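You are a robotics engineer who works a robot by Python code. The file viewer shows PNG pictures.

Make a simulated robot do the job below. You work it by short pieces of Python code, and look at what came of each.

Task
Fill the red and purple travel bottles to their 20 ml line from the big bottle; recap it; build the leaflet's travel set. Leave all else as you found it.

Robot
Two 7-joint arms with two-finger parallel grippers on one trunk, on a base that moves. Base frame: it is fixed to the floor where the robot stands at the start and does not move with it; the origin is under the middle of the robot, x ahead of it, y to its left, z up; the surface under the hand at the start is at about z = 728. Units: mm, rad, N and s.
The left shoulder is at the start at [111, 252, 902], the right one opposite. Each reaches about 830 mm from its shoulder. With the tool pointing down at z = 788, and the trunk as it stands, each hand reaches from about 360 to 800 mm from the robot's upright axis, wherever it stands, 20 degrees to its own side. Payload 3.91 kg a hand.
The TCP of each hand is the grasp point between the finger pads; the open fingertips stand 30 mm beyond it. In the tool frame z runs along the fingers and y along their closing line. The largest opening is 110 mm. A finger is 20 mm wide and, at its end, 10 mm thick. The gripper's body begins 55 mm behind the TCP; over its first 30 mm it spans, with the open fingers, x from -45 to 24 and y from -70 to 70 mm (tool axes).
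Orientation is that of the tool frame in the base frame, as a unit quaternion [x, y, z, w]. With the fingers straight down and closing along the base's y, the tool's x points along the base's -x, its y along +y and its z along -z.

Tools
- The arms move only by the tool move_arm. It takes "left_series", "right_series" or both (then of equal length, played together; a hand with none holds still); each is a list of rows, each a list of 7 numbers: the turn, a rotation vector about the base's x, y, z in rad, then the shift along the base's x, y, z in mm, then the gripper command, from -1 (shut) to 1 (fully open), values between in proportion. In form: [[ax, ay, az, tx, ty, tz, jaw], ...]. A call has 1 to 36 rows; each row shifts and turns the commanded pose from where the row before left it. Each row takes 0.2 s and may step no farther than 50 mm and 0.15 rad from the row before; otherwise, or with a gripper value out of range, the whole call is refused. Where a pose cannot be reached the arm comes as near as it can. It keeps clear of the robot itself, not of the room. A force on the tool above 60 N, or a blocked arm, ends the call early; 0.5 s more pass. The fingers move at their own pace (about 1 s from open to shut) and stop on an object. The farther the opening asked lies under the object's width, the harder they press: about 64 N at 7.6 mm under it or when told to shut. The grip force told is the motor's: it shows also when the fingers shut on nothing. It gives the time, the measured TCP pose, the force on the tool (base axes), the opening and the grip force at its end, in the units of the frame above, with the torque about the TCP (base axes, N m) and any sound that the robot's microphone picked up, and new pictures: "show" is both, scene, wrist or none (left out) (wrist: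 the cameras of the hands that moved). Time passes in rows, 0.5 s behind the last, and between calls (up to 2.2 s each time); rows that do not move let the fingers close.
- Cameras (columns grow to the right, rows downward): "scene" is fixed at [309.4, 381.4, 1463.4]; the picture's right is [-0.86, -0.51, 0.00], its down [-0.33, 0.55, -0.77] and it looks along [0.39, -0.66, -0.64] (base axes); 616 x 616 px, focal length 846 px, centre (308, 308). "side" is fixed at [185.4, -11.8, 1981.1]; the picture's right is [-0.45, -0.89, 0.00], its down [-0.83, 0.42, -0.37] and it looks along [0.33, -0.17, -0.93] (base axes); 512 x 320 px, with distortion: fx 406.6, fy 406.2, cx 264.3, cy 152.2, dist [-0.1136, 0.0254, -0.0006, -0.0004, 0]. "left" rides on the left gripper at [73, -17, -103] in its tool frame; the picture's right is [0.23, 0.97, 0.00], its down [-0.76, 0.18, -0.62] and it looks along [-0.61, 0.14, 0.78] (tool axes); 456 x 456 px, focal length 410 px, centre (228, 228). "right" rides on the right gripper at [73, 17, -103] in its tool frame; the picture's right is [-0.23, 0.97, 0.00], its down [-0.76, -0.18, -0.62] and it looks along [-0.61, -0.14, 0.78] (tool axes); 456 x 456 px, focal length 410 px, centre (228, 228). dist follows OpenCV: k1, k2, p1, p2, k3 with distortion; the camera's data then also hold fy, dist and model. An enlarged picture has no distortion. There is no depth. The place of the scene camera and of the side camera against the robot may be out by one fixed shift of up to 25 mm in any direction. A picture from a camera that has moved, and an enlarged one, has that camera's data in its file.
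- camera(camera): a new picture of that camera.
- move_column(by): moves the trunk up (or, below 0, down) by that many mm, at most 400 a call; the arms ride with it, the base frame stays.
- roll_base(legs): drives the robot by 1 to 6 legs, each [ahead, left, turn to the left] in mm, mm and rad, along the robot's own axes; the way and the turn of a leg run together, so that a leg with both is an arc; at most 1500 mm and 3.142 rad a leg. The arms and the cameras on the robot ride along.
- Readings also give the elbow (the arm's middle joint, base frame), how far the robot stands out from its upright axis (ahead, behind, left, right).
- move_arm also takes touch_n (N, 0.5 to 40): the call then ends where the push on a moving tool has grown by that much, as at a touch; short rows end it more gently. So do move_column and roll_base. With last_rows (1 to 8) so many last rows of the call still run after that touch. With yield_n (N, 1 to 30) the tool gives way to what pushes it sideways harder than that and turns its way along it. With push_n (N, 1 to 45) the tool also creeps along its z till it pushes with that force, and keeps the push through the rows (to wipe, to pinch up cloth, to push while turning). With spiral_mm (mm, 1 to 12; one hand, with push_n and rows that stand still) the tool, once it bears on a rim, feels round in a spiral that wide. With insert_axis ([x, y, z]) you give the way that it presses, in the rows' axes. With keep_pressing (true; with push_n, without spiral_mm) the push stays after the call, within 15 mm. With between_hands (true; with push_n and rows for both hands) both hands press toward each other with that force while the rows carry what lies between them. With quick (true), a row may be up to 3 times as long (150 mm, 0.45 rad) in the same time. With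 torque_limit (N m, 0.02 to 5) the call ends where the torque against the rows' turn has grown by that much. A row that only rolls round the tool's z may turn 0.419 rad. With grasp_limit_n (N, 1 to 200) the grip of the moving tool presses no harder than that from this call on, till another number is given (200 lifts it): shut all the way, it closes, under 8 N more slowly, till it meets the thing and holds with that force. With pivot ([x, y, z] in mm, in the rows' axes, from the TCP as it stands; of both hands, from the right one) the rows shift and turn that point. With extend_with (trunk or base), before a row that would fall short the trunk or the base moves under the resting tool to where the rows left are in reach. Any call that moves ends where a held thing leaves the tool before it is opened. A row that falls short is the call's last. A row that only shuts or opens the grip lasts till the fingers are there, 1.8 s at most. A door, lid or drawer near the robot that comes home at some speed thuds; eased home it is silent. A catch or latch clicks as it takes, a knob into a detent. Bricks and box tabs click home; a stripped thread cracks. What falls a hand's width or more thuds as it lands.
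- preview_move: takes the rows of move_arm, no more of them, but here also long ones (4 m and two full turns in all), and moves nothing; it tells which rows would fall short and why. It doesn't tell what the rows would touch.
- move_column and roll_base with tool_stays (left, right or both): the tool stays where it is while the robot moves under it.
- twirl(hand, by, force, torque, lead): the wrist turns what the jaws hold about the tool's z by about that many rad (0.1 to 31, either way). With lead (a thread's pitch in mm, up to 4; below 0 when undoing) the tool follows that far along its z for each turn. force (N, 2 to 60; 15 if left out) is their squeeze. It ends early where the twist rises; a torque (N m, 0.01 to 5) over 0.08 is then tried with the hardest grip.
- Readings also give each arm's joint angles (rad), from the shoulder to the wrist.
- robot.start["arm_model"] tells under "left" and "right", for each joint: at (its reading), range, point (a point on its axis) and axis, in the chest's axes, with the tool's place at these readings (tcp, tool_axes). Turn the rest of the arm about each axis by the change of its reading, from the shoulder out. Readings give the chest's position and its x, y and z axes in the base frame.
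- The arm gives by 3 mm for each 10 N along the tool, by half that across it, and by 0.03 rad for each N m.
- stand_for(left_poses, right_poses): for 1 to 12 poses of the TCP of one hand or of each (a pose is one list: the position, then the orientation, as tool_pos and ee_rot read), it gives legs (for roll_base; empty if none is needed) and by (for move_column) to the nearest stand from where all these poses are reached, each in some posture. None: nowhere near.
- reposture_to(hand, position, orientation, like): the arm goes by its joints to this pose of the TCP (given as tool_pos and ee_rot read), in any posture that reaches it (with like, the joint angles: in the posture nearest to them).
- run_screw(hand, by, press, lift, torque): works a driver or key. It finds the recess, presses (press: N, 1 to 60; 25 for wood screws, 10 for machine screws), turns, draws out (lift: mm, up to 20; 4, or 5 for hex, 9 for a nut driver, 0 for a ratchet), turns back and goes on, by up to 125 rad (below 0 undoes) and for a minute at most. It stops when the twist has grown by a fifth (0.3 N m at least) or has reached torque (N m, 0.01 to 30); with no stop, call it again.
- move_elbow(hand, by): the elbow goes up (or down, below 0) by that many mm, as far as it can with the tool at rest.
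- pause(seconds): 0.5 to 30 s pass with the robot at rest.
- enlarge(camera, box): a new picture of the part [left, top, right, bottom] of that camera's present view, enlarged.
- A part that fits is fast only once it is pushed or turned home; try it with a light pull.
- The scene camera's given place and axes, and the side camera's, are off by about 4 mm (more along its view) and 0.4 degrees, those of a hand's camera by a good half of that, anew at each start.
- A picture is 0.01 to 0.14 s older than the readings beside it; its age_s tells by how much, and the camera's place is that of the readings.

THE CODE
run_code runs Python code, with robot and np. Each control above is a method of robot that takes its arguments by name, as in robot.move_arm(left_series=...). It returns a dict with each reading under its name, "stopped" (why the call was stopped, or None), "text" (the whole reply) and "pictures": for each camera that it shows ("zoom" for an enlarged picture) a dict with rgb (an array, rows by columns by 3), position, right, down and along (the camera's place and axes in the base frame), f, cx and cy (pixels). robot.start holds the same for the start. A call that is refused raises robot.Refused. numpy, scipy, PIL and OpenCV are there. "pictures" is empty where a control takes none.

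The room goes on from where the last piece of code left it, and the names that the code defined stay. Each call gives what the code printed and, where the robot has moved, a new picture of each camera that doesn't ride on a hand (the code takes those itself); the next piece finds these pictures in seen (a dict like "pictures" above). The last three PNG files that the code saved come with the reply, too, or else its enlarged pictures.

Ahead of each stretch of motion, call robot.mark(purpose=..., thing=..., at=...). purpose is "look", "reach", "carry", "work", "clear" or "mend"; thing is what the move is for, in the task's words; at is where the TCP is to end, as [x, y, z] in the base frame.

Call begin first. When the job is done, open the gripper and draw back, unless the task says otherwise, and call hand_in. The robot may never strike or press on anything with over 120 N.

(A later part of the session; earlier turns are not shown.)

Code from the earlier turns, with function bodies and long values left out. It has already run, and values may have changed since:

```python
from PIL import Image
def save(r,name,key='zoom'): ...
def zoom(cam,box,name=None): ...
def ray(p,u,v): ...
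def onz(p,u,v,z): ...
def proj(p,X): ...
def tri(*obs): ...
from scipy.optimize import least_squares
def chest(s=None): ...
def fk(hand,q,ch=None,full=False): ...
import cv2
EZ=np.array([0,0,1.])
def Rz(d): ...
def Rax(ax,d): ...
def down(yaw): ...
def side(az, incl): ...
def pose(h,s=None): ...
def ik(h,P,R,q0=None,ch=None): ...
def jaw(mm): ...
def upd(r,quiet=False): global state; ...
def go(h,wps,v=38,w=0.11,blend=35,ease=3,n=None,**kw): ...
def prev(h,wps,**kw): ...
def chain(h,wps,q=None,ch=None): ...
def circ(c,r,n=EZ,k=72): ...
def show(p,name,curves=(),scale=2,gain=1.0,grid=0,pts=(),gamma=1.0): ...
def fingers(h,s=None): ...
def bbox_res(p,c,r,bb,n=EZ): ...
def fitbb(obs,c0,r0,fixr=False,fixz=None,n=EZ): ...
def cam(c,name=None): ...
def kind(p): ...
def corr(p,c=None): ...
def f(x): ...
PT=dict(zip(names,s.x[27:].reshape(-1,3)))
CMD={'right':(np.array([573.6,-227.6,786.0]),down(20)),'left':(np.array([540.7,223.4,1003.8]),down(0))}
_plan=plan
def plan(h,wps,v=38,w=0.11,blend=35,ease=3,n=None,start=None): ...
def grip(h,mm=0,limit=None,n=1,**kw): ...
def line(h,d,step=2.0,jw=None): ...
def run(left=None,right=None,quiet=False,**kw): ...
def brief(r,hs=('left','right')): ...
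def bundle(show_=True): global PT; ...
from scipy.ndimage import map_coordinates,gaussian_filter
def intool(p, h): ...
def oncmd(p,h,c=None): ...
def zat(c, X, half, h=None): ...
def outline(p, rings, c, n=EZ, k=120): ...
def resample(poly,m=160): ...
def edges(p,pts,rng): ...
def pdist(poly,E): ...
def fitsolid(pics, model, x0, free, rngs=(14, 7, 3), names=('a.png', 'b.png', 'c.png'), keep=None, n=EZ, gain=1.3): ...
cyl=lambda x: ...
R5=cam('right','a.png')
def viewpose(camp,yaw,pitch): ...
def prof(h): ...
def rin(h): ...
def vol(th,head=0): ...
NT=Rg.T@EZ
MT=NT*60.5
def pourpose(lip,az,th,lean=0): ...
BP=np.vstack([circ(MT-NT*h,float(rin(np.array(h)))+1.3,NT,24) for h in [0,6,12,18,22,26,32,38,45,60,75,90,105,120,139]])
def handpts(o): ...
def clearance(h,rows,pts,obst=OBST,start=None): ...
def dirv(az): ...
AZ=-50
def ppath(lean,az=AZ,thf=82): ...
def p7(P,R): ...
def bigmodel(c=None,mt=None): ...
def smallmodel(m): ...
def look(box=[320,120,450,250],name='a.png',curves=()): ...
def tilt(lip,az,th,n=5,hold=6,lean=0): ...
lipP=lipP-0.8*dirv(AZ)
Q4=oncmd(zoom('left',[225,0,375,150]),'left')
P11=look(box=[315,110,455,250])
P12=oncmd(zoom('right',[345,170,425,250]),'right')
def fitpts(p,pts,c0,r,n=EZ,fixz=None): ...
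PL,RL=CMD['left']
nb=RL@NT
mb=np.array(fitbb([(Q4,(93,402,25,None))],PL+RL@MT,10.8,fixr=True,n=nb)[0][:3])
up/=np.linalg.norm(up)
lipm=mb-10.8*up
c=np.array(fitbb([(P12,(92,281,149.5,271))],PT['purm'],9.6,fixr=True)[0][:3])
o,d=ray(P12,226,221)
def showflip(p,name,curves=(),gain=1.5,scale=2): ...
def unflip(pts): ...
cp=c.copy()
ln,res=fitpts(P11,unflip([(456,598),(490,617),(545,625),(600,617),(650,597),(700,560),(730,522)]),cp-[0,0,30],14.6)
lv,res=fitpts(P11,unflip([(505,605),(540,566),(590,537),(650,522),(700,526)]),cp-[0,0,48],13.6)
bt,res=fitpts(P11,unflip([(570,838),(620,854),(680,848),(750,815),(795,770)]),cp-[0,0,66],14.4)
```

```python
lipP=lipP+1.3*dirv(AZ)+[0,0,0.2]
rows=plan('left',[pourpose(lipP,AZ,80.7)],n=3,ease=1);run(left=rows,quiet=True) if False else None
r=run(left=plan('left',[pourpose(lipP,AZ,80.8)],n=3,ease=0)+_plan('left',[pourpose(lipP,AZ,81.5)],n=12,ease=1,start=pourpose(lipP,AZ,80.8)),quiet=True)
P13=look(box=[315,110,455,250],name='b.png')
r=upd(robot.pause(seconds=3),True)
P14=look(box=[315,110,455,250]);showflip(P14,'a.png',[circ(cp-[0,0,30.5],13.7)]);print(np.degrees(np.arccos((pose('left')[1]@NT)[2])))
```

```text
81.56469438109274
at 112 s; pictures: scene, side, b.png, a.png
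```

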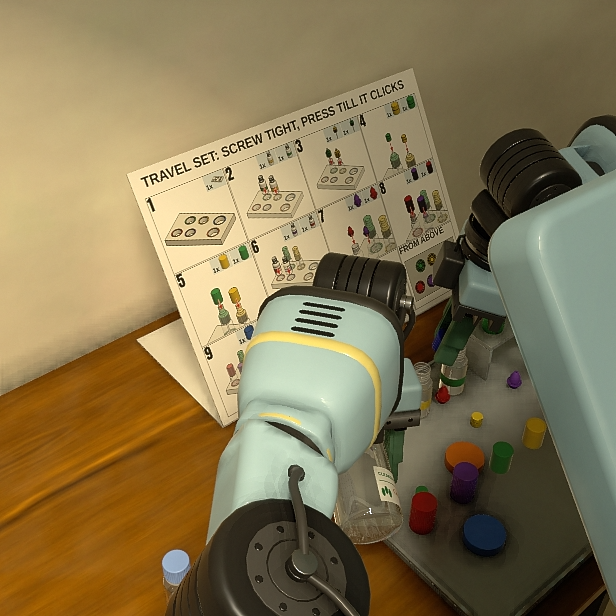

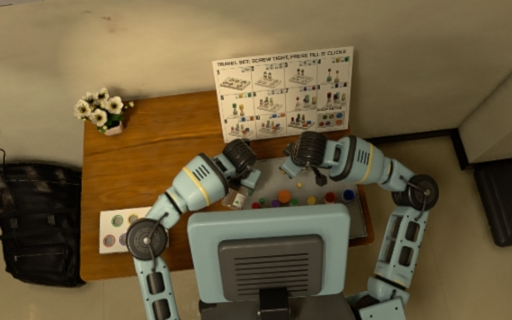

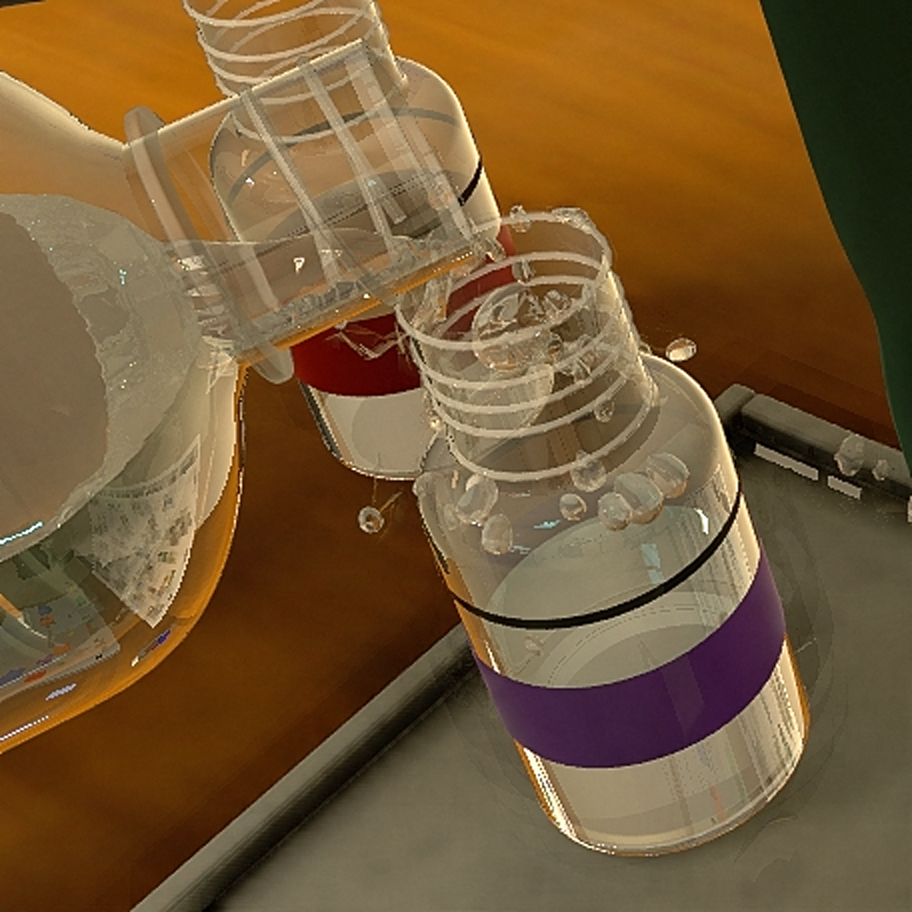

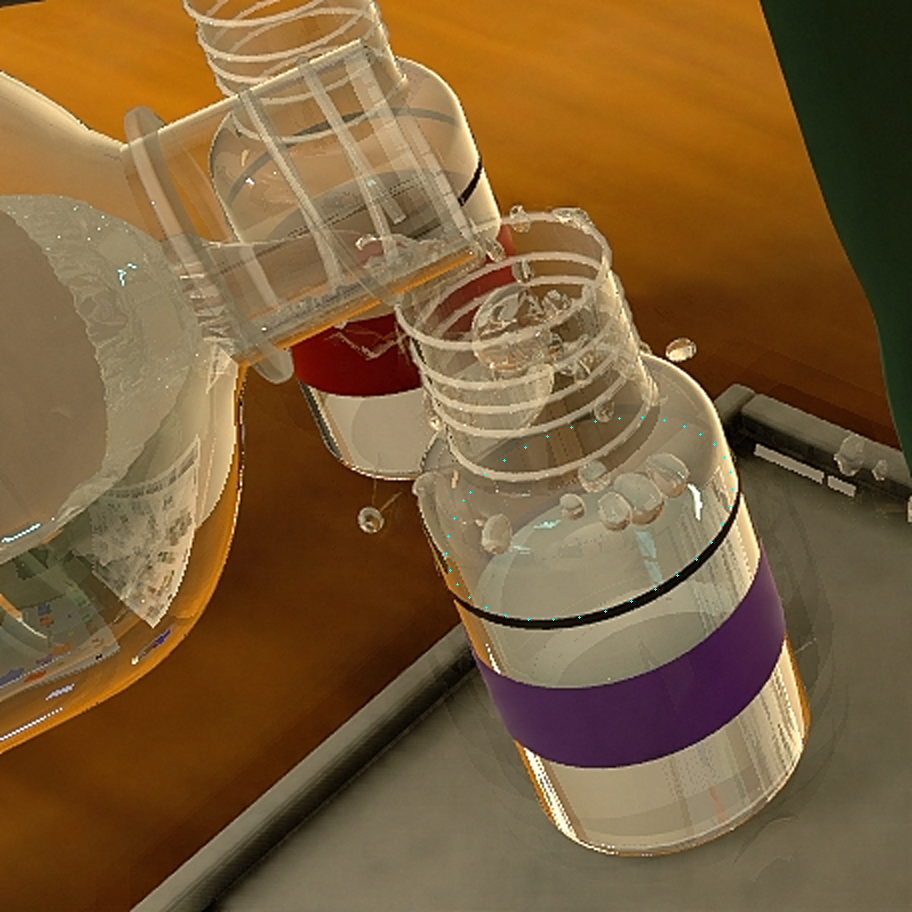

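```python
P15=look(box=[315,110,455,250]);showflip(P15,'a.png',[circ(cp-[0,0,30.5],13.7)])
Q5=oncmd(zoom('left',[150,0,420,270]),'left');show(Q5,'b.png',gain=1.4);P16=look(box=[280,60,456,236],name='c.png')
```

```text
at 117 s; pictures: a.png, b.png, c.png
```

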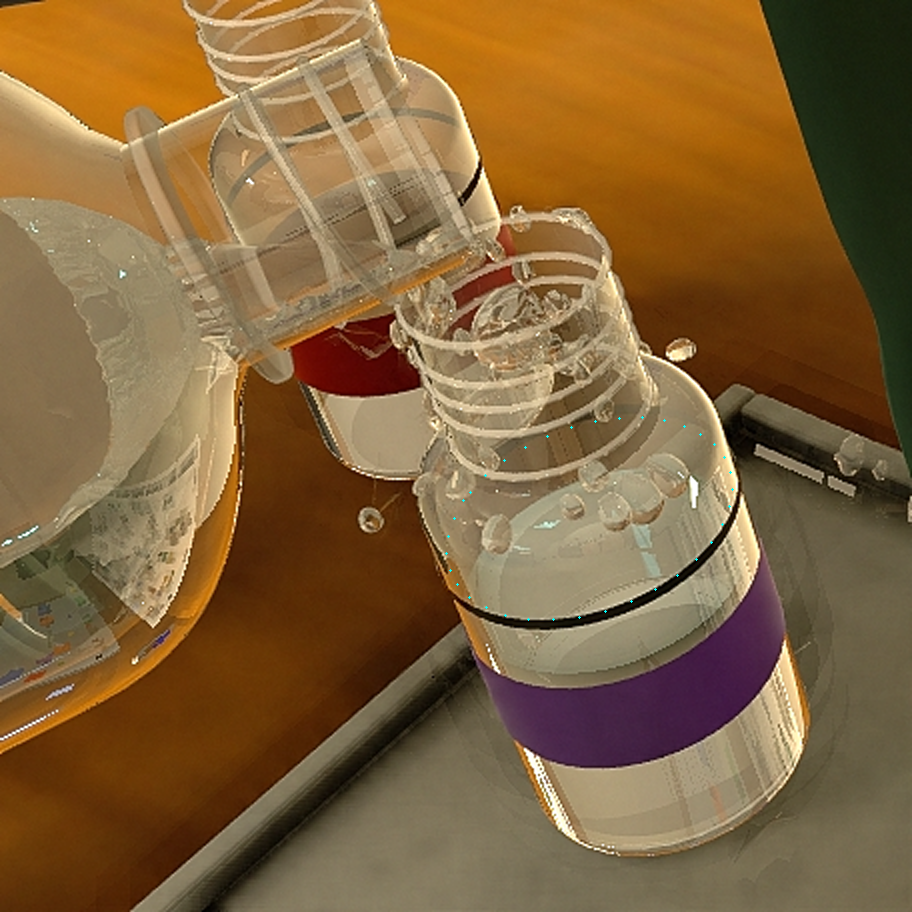

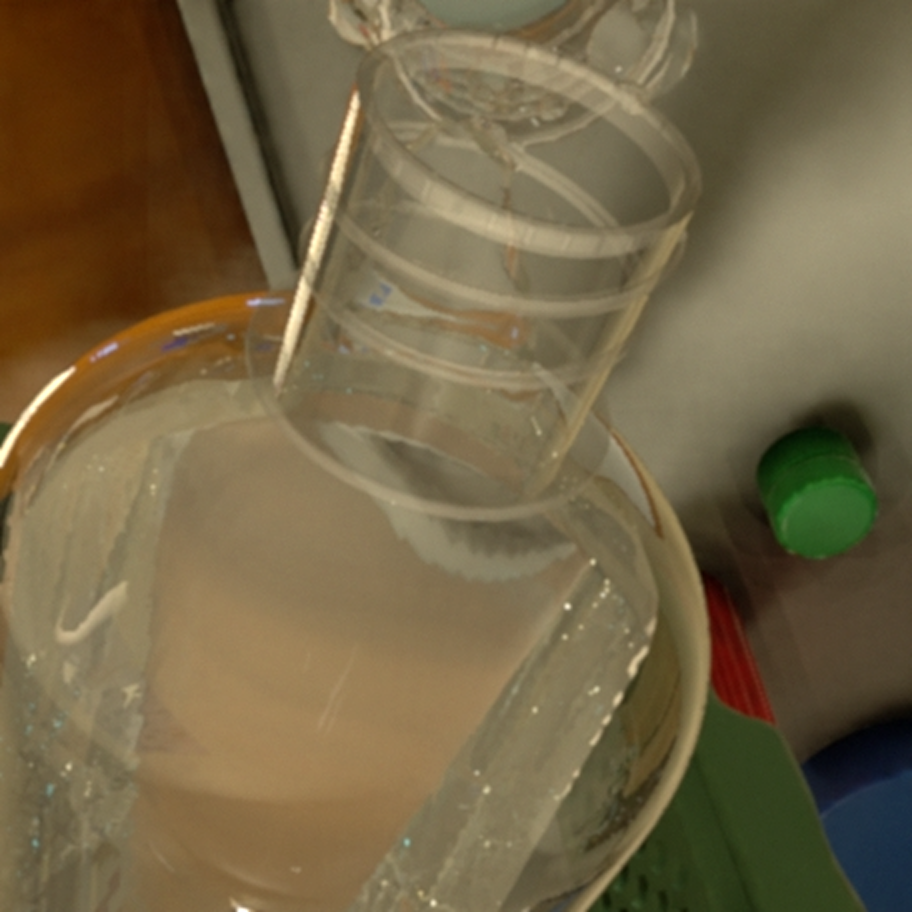

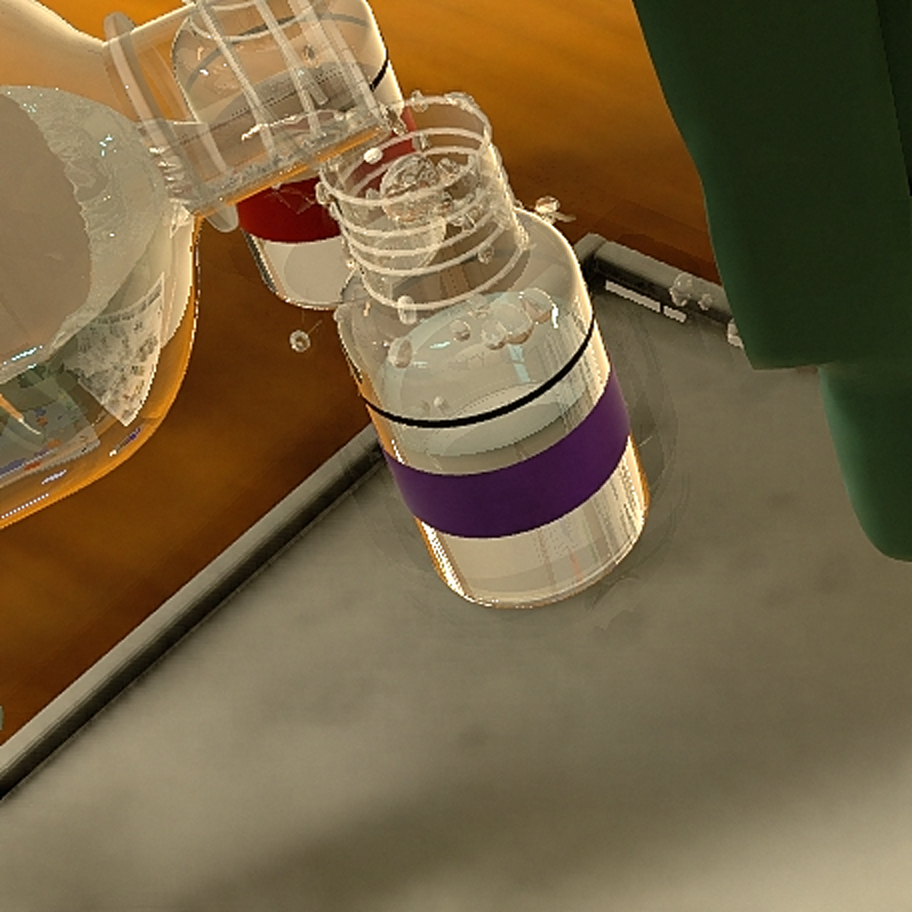

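```python
r=tilt(lipP+0.5*dirv(AZ),AZ,81.68,n=5,hold=18)
P17=look(box=[315,110,455,250]);showflip(P17,'a.png',[circ(cp-[0,0,30.5],13.7)])
```

```text
t 124.3 tilt read 81.56 None []
at 124 s; pictures: scene, side, a.png
```

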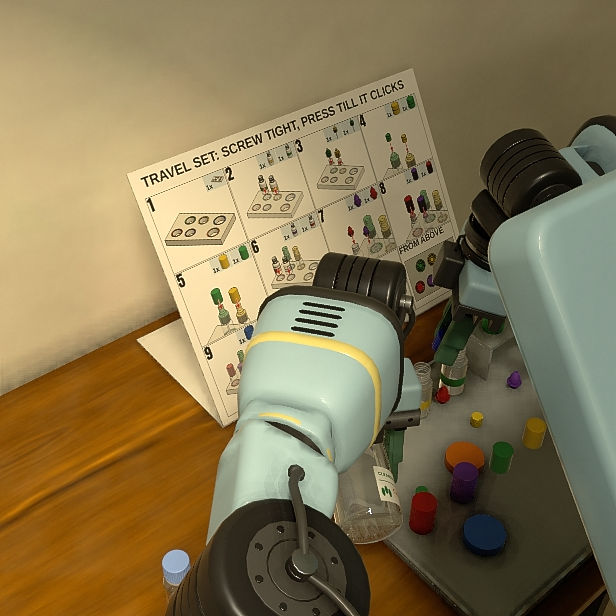

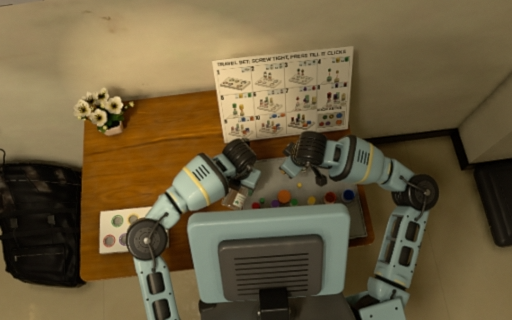

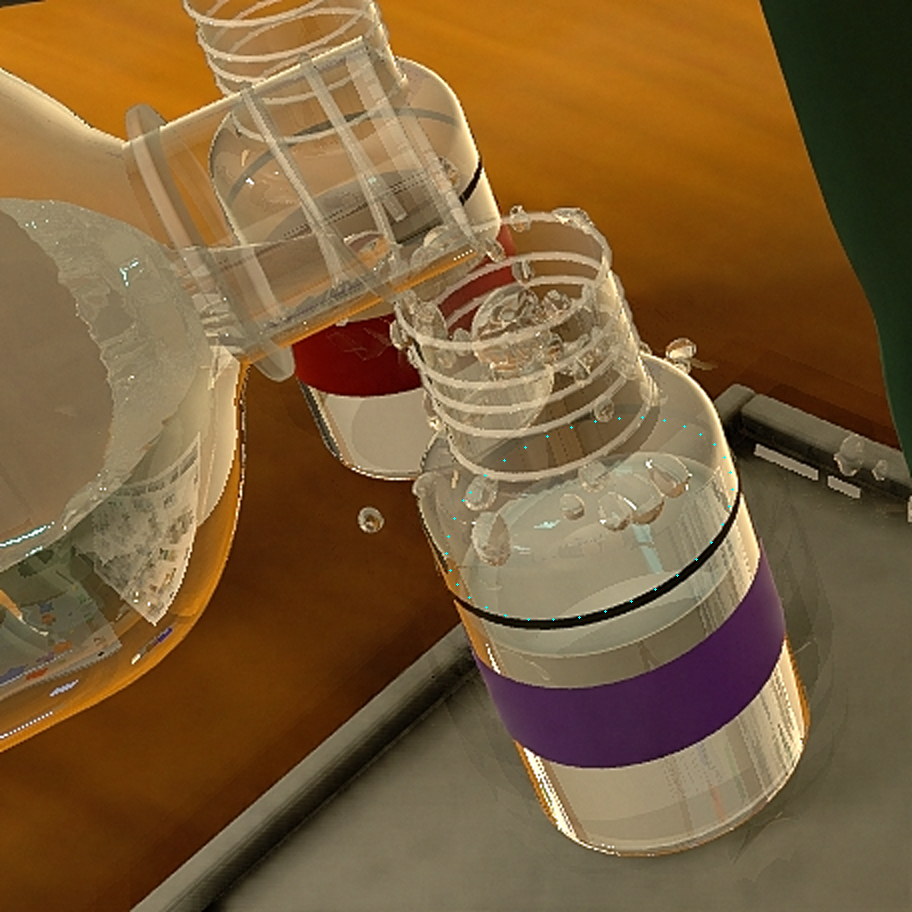

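```python
lipP=lipP+0.5*dirv(AZ)
r=tilt(lipP,AZ,82.05,n=6,hold=14)
P17=look(box=[315,110,455,250]);showflip(P17,'a.png',[circ(cp-[0,0,30.5],13.7)])
```

```text
t 128.4 tilt read 81.97 None []
at 128 s; pictures: scene, side, a.png
```

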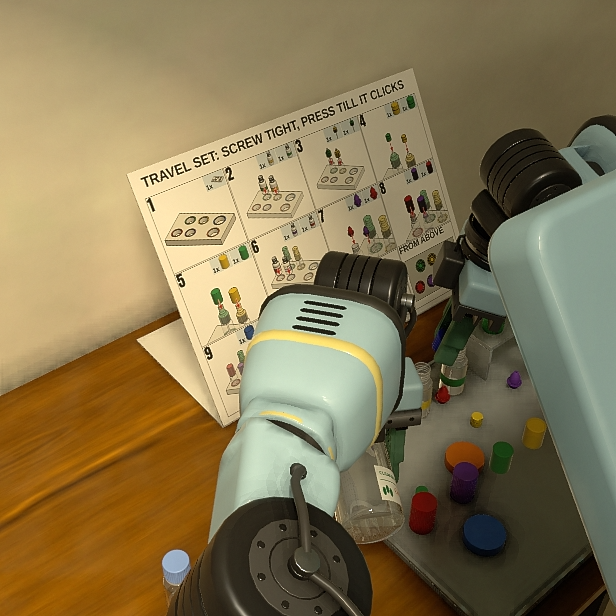

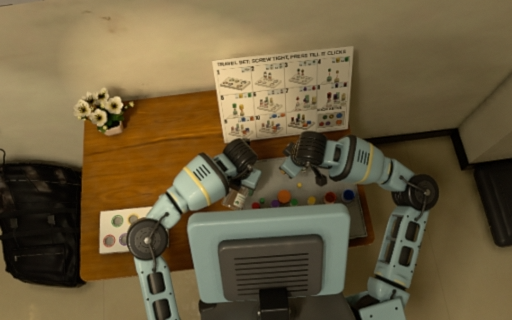

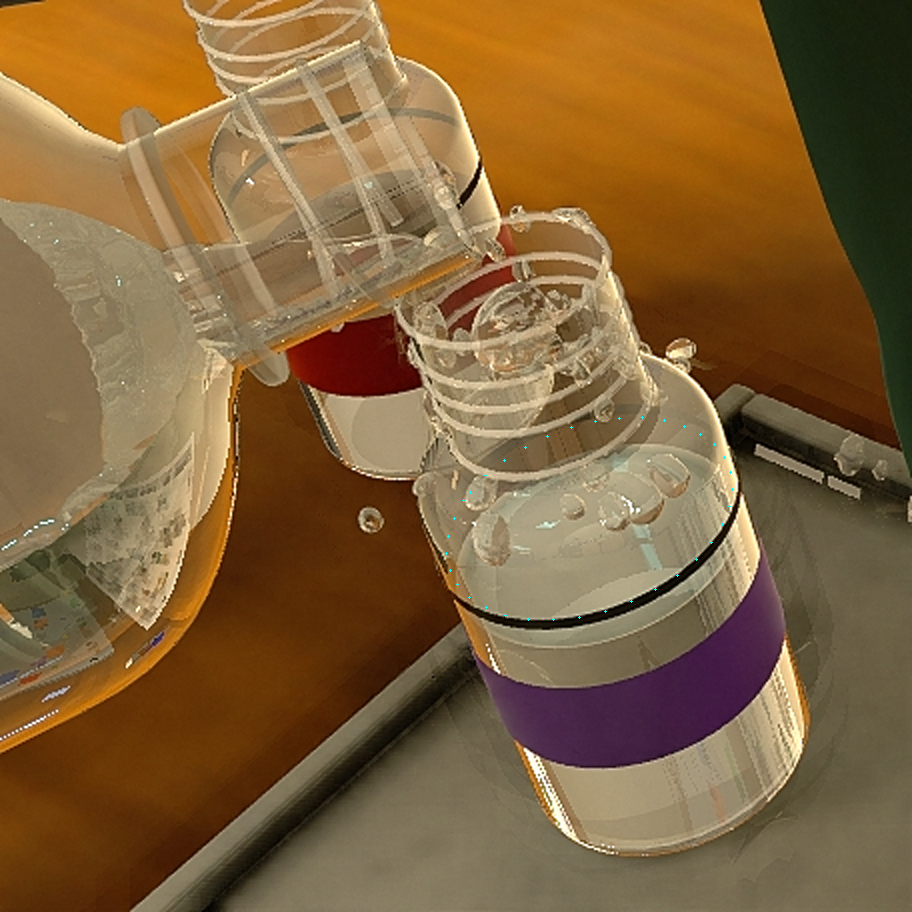

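```python
def level(p,c,r=13.7,zr=(-46,-24),dbg=None):
    # unwraps the near and far inner wall; returns depth under the mouth of the surface's edge
    a0=np.arctan2(*(p['position']-c)[1::-1]);zs=np.arange(zr[0],zr[1],.1);im=p['rgb'].astype(float);out=[];strips=[]
    for off in(0,np.pi):
        an=a0+off+np.radians(np.linspace(-50,50,81));X=np.stack(np.broadcast_arrays(c[0]+r*np.cos(an)[None],c[1]+r*np.sin(an)[None],c[2]+zs[:,None]),-1)
        uv=proj(p,X);S=np.stack([map_coordinates(im[...,k],[uv[...,1]-.5,uv[...,0]-.5],order=1,mode='nearest') for k in range(3)],-1);strips.append(S)
        ratio=np.median(gaussian_filter((S[...,2]+S[...,1])/(S[...,0]+8),(2,1)),axis=1);lum=np.median(S.sum(2),axis=1)
        g=np.gradient(gaussian_filter(ratio,2))*(1 if off==0 else -1)
        if off==0:
            dark=lum<0.75*np.median(lum);g[np.convolve(dark,np.ones(11),'same')>0]=0
        out.append(round(float(zs[g.argmax()]),1))
    if dbg:
        im2=cv2.resize(np.clip(np.hstack(strips)[::-1]*1.6,0,255).astype(np.uint8),None,fx=4,fy=3,interpolation=cv2.INTER_LINEAR)
        for z in range(int(zr[0]),int(zr[1]),2): cv2.putText(im2,str(z),(310,int((zr[1]-z)*30)+3),0,0.4,(0,255,255))
        Image.fromarray(im2).save(dbg)
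    return out
for p in(P11,P14,P15,P17): print(level(p,cp,zr=(-48,-24),dbg='a.png'))
```

```text
[-39.5, -45.6]
[-29.8, -39.4]
[-37.6, -37.5]
[-34.4, -34.2]
at 128 s; pictures: a.png
```

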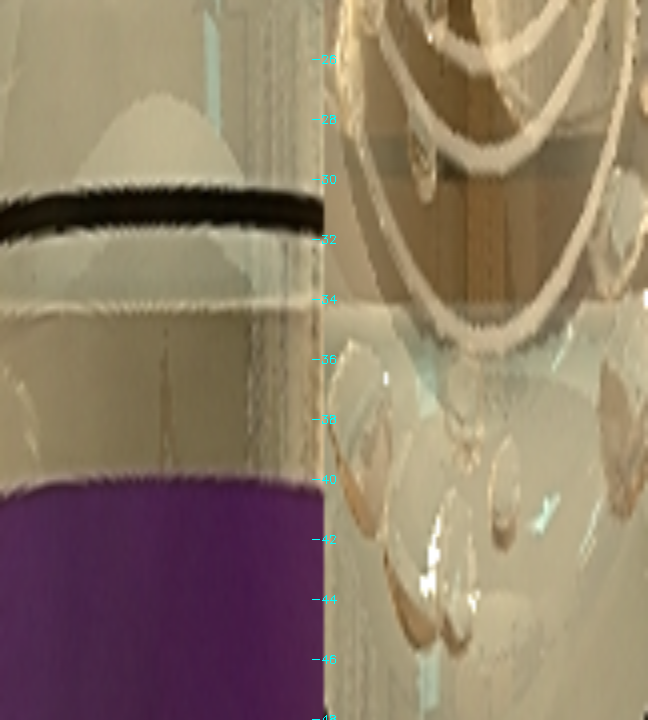

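```python
def creep(lip,az,th,c,box,target,last,maxit=10,dth=0.08,lean=0):
    for i in range(maxit):
        r=run(left=plan('left',[pourpose(lip,az,th,lean)],n=4,ease=0),quiet=True)
        p=oncmd(zoom('right',box),'right');lv=level(p,c,zr=(max(-60,last-1.5),min(-24,last+6)));now=lv[1]
        print(r['clock'],round(th,2),lv);rise=now-last;last=now
        if now+max(rise,0)*0.7>=target: return th,last,p,True
        if rise<0.7: th+=dth
    return th,last,p,False
th,lv,p,done=creep(lipP,AZ,82.12,cp,[315,110,455,250],-30.6,-34.3)
if done:
    r=run(left=plan('left',[pourpose(lipP+[0,0,1.5],AZ,77.0)],n=5,ease=1)+[[0]*6+[-1]]*4,quiet=True)
P18=look(box=[315,110,455,250]);print(level(P18,cp,dbg='b.png'))
```

```text
129.3 82.12 [-34.8, -34.5]
130.7 82.2 [-32.7, -32.1]
[-32.3, -31.6]
at 133 s; pictures: scene, side, a.png, b.png
```

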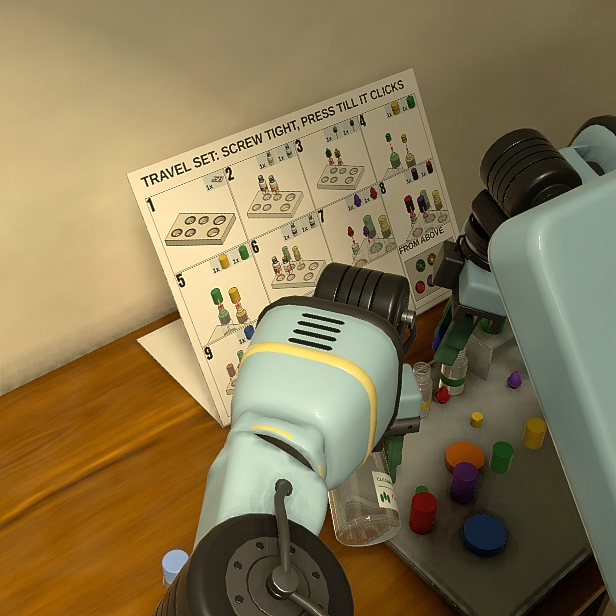

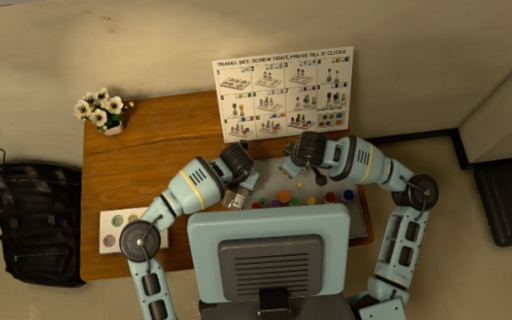

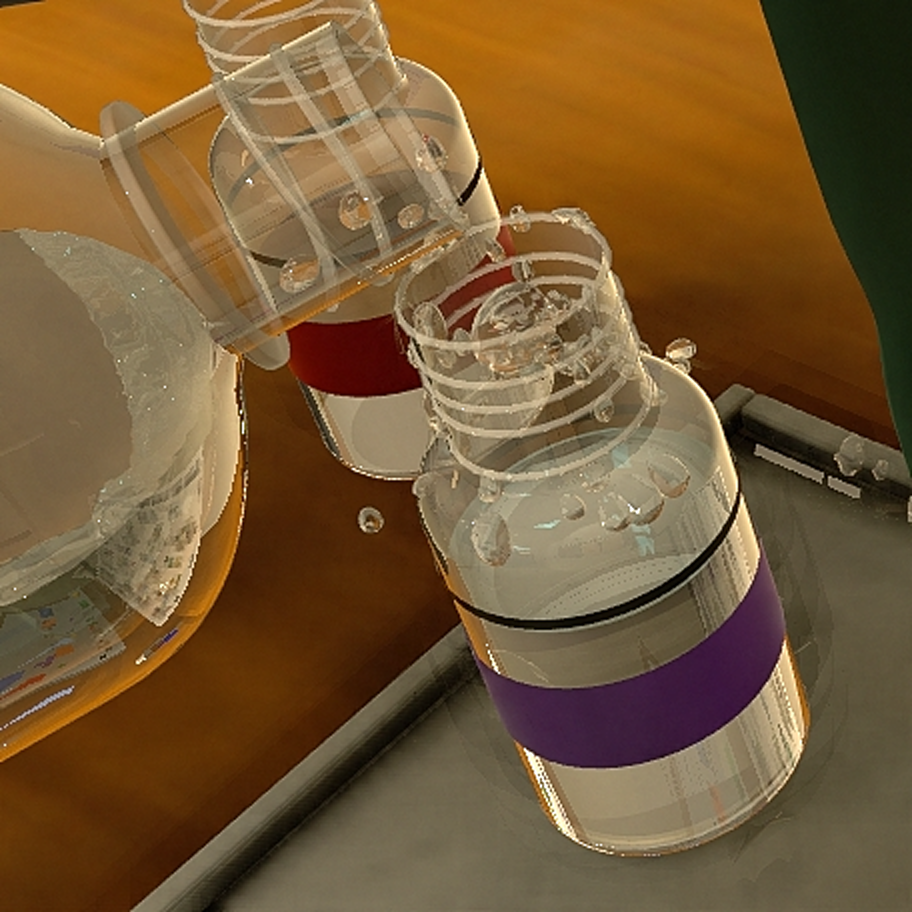

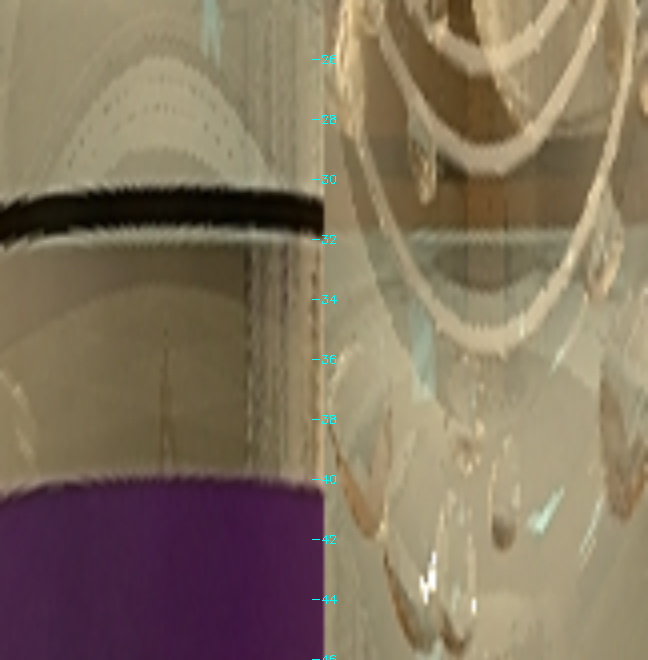

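```python
AZ2=-110
off=lipP-(PT['purm']-1.3*dirv(AZ)+[0,0,3.0]);print('cmd offset',off)
lipR=PT['red2']-1.5*dirv(AZ2)+[0,0,4.5]
wl=[pourpose(lipP+[3,3,72],AZ,73),pourpose(lipR+[0,0,76],AZ2,73),pourpose(lipR+[0,0,9],AZ2,78)]
rowsL=plan('left',wl,v=16,w=0.065,blend=22);print(len(rowsL))
clearance('left',rowsL,np.vstack([BP,handpts(61)]))
Pv2,Rv2=viewpose((452,-172,950),4,14);p=oncmd(R5,'right',(Pv2,Rv2));print(Pv2,[proj(p,X) for X in(PT['red2'],PT['red2']-[0,0,66],PT['purm'])])
rr=plan('right',[(Pv2,Rv2)],n=12);rowsR=[[0]*6+[-1] for _ in range(len(rowsL)-12)]+rr
print(robot.preview_move(left_series=rowsL[:36],right_series=rowsR[:36])['text'])
print(robot.preview_move(left_series=plan('left',wl+[pourpose(lipR,AZ2,89)],n=30))['text'])
```

```text
cmd offset [0.3 1.2 1.7]
28
{'b1': (15.9, 0), 'b2': (20.4, 27), 'rcap': (21.1, 0), 'pcap': (64.8, 0), 'gbut': (41.7, 0), 'redneck': (11.3, 27), 'redbody': (16.5, 27), 'purneck': (7.1, 0), 'purbody': (12.8, 0), 'yel': (95.9, 0)} zmin 759.5
[ 548.7 -182.3  867.7] [array([364.5, 203.5]), array([339.7, 131.3]), array([255.2, 159.2])]
every row is in reach
every row is in reach
at 133 s; pictures: scene, side
```

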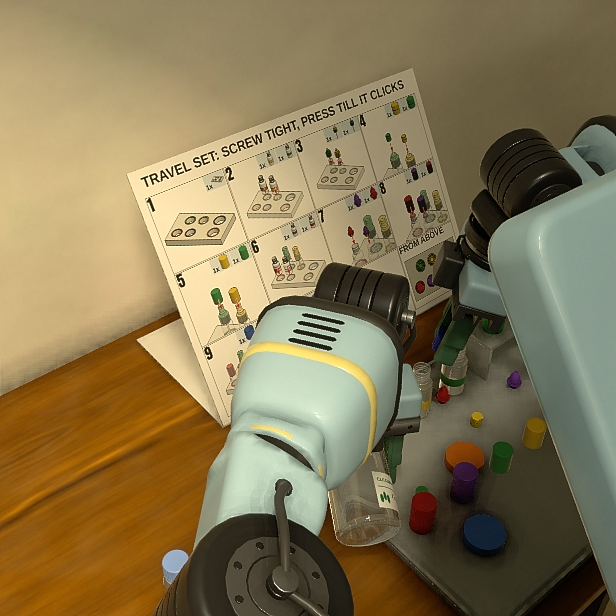

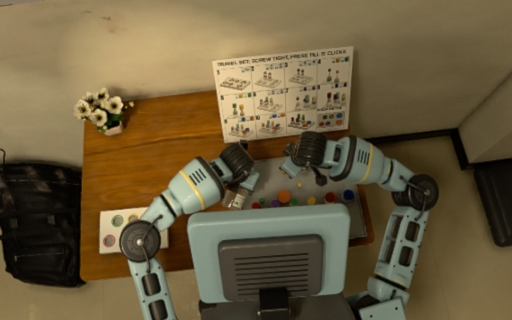

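```python
Pv2,Rv2=viewpose((452,-174,950),2,14)
rowsR=[[0]*6+[-1] for _ in range(len(rowsL)-12)]+plan('right',[(Pv2,Rv2)],n=12)
robot.mark(purpose='carry',thing='big bottle',at=pourpose(lipR,AZ2,80)[0].tolist())
r=run(left=rowsL,right=rowsR)
R8=cam('right','c.png')
P20=oncmd(zoom('right',[305,100,456,251]),'right');show(P20,'a.png',grid=50,gain=1.3)
Q6=oncmd(zoom('left',[225,0,375,150]),'left');show(Q6,'b.png',grid=50,gain=1.5)
```

```text
t=139.3 left pos [669.  -53.1 807.6] cmd [667.4 -52.7 806.7] rot err deg [-0.13, -0.04, 0.53] F [0.4, 0.1, -2.4] T [-0.03, 0.01, -0.01] open 60.6 grip 49.4 q [2.56, 0.2, -1.75, 1.05, -1.32, 1.63, -0.86]
t=139.3 right pos [ 547.2 -188.9  869. ] cmd [ 548.3 -187.6  867.7] rot err deg [0.09, -0.25, 0.09] F [-0.1, 0.2, -1.0] T [0.0, 0.01, 0.0] open 26.2 grip 25.5 q [2.54, 0.4, -1.43, 1.65, -1.53, 1.65, -2.14]
at 140 s; pictures: scene, side, c.png, a.png, b.png
```

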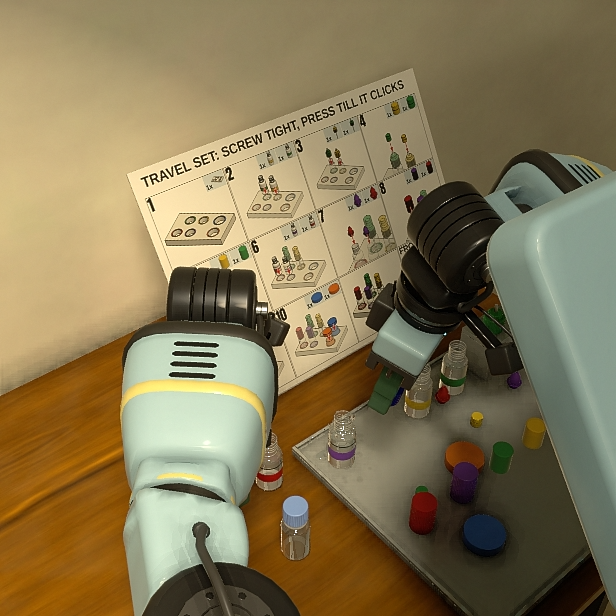

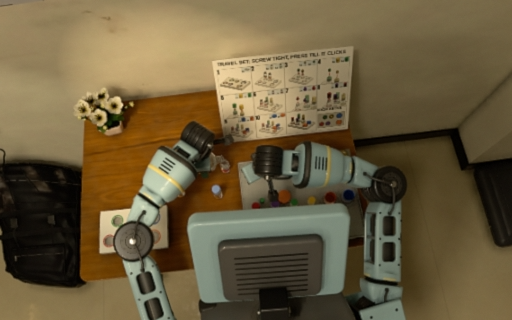

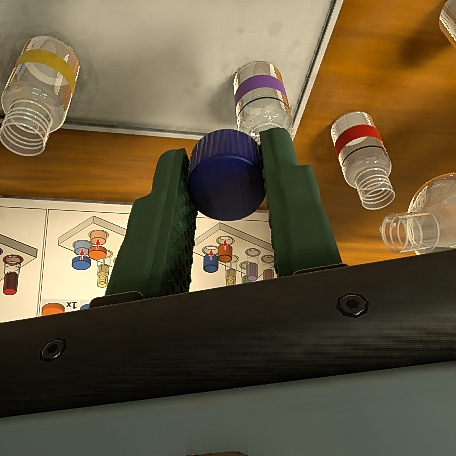

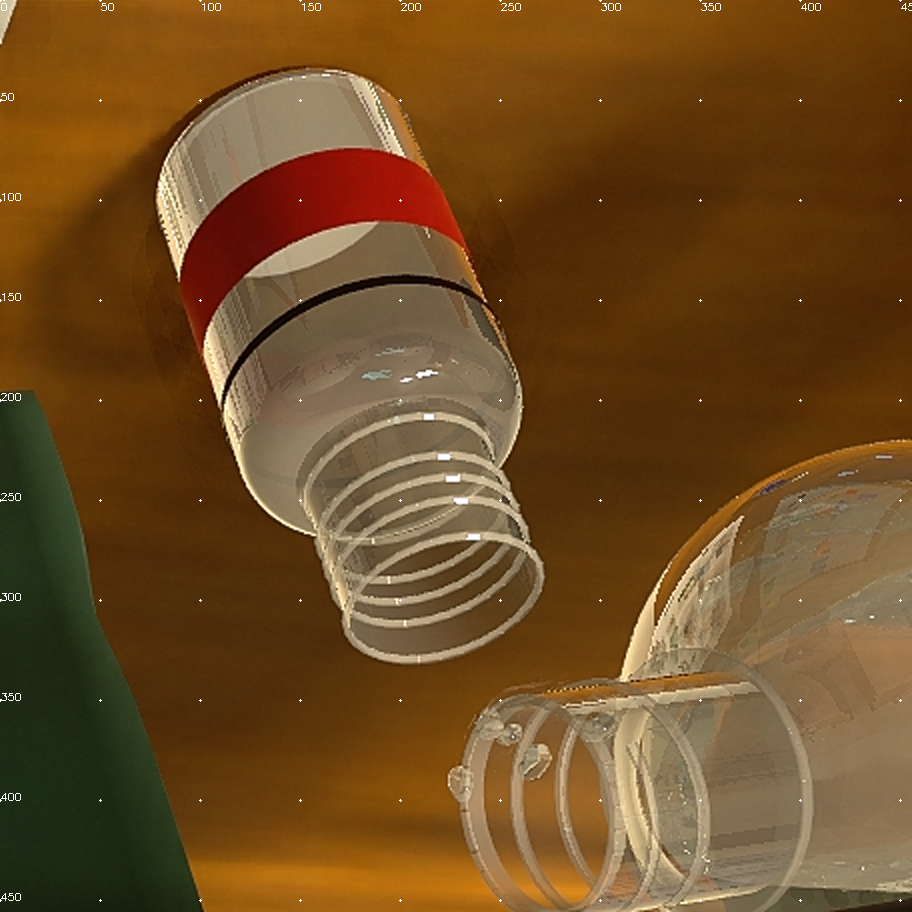

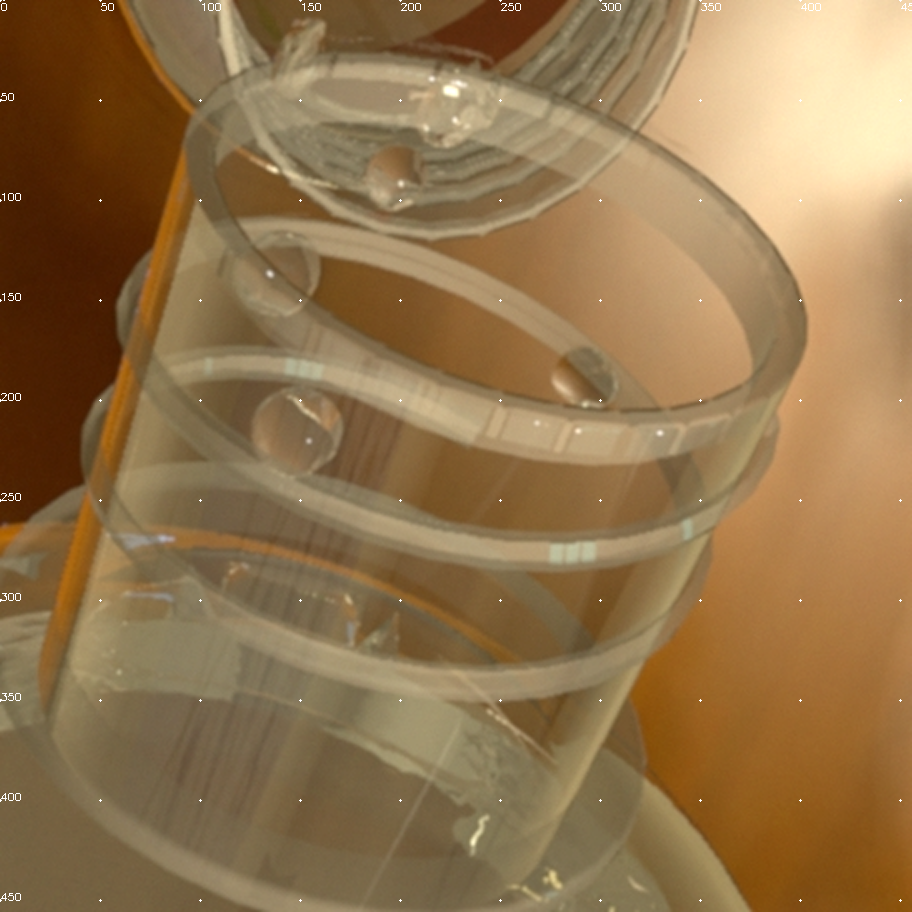

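```python
PL,RL=CMD['left'];nb=RL@NT;up=np.cross(nb,np.cross(EZ,nb));up/=np.linalg.norm(up)
cr=np.array(fitbb([(P20,(171,272.5,266,332))],PT['red2'],9.6,fixr=True)[0][:3]);print('red',cr)
mr,res=fitpts(P20,[(230,400),(235,366),(249,349),(237,440),(311,425),(301,385),(285,361)],PL+RL@MT,10.8,n=nb);d=mr-10.8*up-cr;print('right cam',d@dirv(AZ2),d@RL[:,1],d[2],res)
mb=np.array(fitbb([(Q6,(92.5,403.5,25,None))],PL+RL@MT,10.8,fixr=True,n=nb)[0][:3]);lipm=mb-10.8*up
o,dr=ray(P20,*proj(P20,mr-10.8*up))
for dz in(12,14,16):
    c,res=fitpts(Q6,[(109,10),(117,47),(134,82),(165,108),(215,120),(256,114),(296,93),(331,53),(348,10)],PT['red2'],9.6,fixz=lipm[2]-dz);d=lipm-c
    t=(cr[2]+dz-o[2])/dr[2];e=o+t*dr-cr
    print(dz,'left: along',round(d@dirv(AZ2),1),'lat',round(d@RL[:,1],1),' right: along',round(e@dirv(AZ2),1),'lat',round(e@RL[:,1],1),np.abs(res).max())
S3=zoom('scene',[285,380,405,500],'a.png')
```

```text
red [ 647.2 -112.5  794.4]
right cam 2.726518289311597 1.823976223919599 17.323924994964727 [-0.64, 0.21, 0.62, 0.1, 0.42, -0.46, -0.38, 0.0]
12 left: along -0.3 lat -0.6  right: along -2.0 lat -4.4 0.11
14 left: along 0.3 lat -1.0  right: along -0.2 lat -2.0 0.14
16 left: along 0.9 lat -1.4  right: along 1.6 lat 0.3 0.22
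at 140 s; pictures: a.png
```

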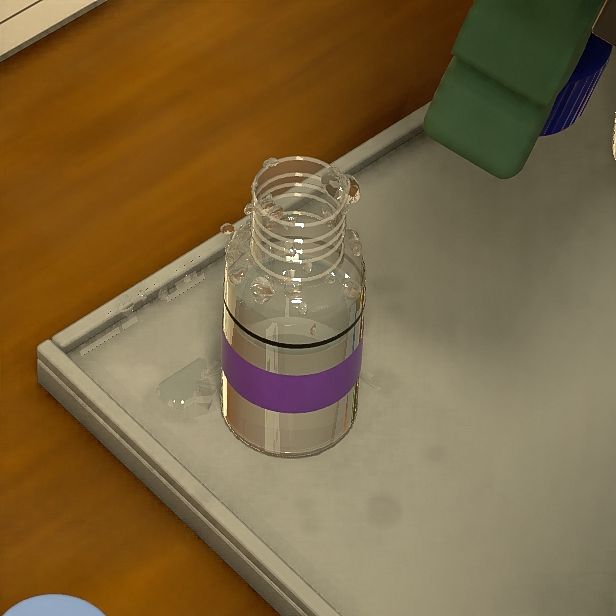

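```python
lipR2=lipR+[0,0,9-11.5]-2.0*dirv(AZ2)+1.2*RL[:,1]
robot.mark(purpose='work',thing='red travel bottle',at=pourpose(lipR2,AZ2,83)[0].tolist())
r=go('left',[pourpose(lipR2,AZ2,80.7)],n=12)
BOXR=[315,100,455,240]
P21=look(box=BOXR);Q7=oncmd(zoom('left',[225,0,375,150]),'left');show(Q7,'b.png',grid=50,gain=1.5)
P22=oncmd(zoom('right',[340,160,420,240]),'right');show(P22,'c.png',grid=50,gain=1.3)
```

```text
t=142.3 left pos [669.5 -49.9 797.6] cmd [667.  -50.4 798.1] rot err deg [0.05, -0.02, 0.59] F [0.8, -1.7, -1.7] T [0.0, 0.02, -0.01] open 60.6 grip 49.5 q [2.56, 0.19, -1.78, 1.06, -1.35, 1.63, -0.86]
at 143 s; pictures: scene, side, a.png, b.png, c.png
```

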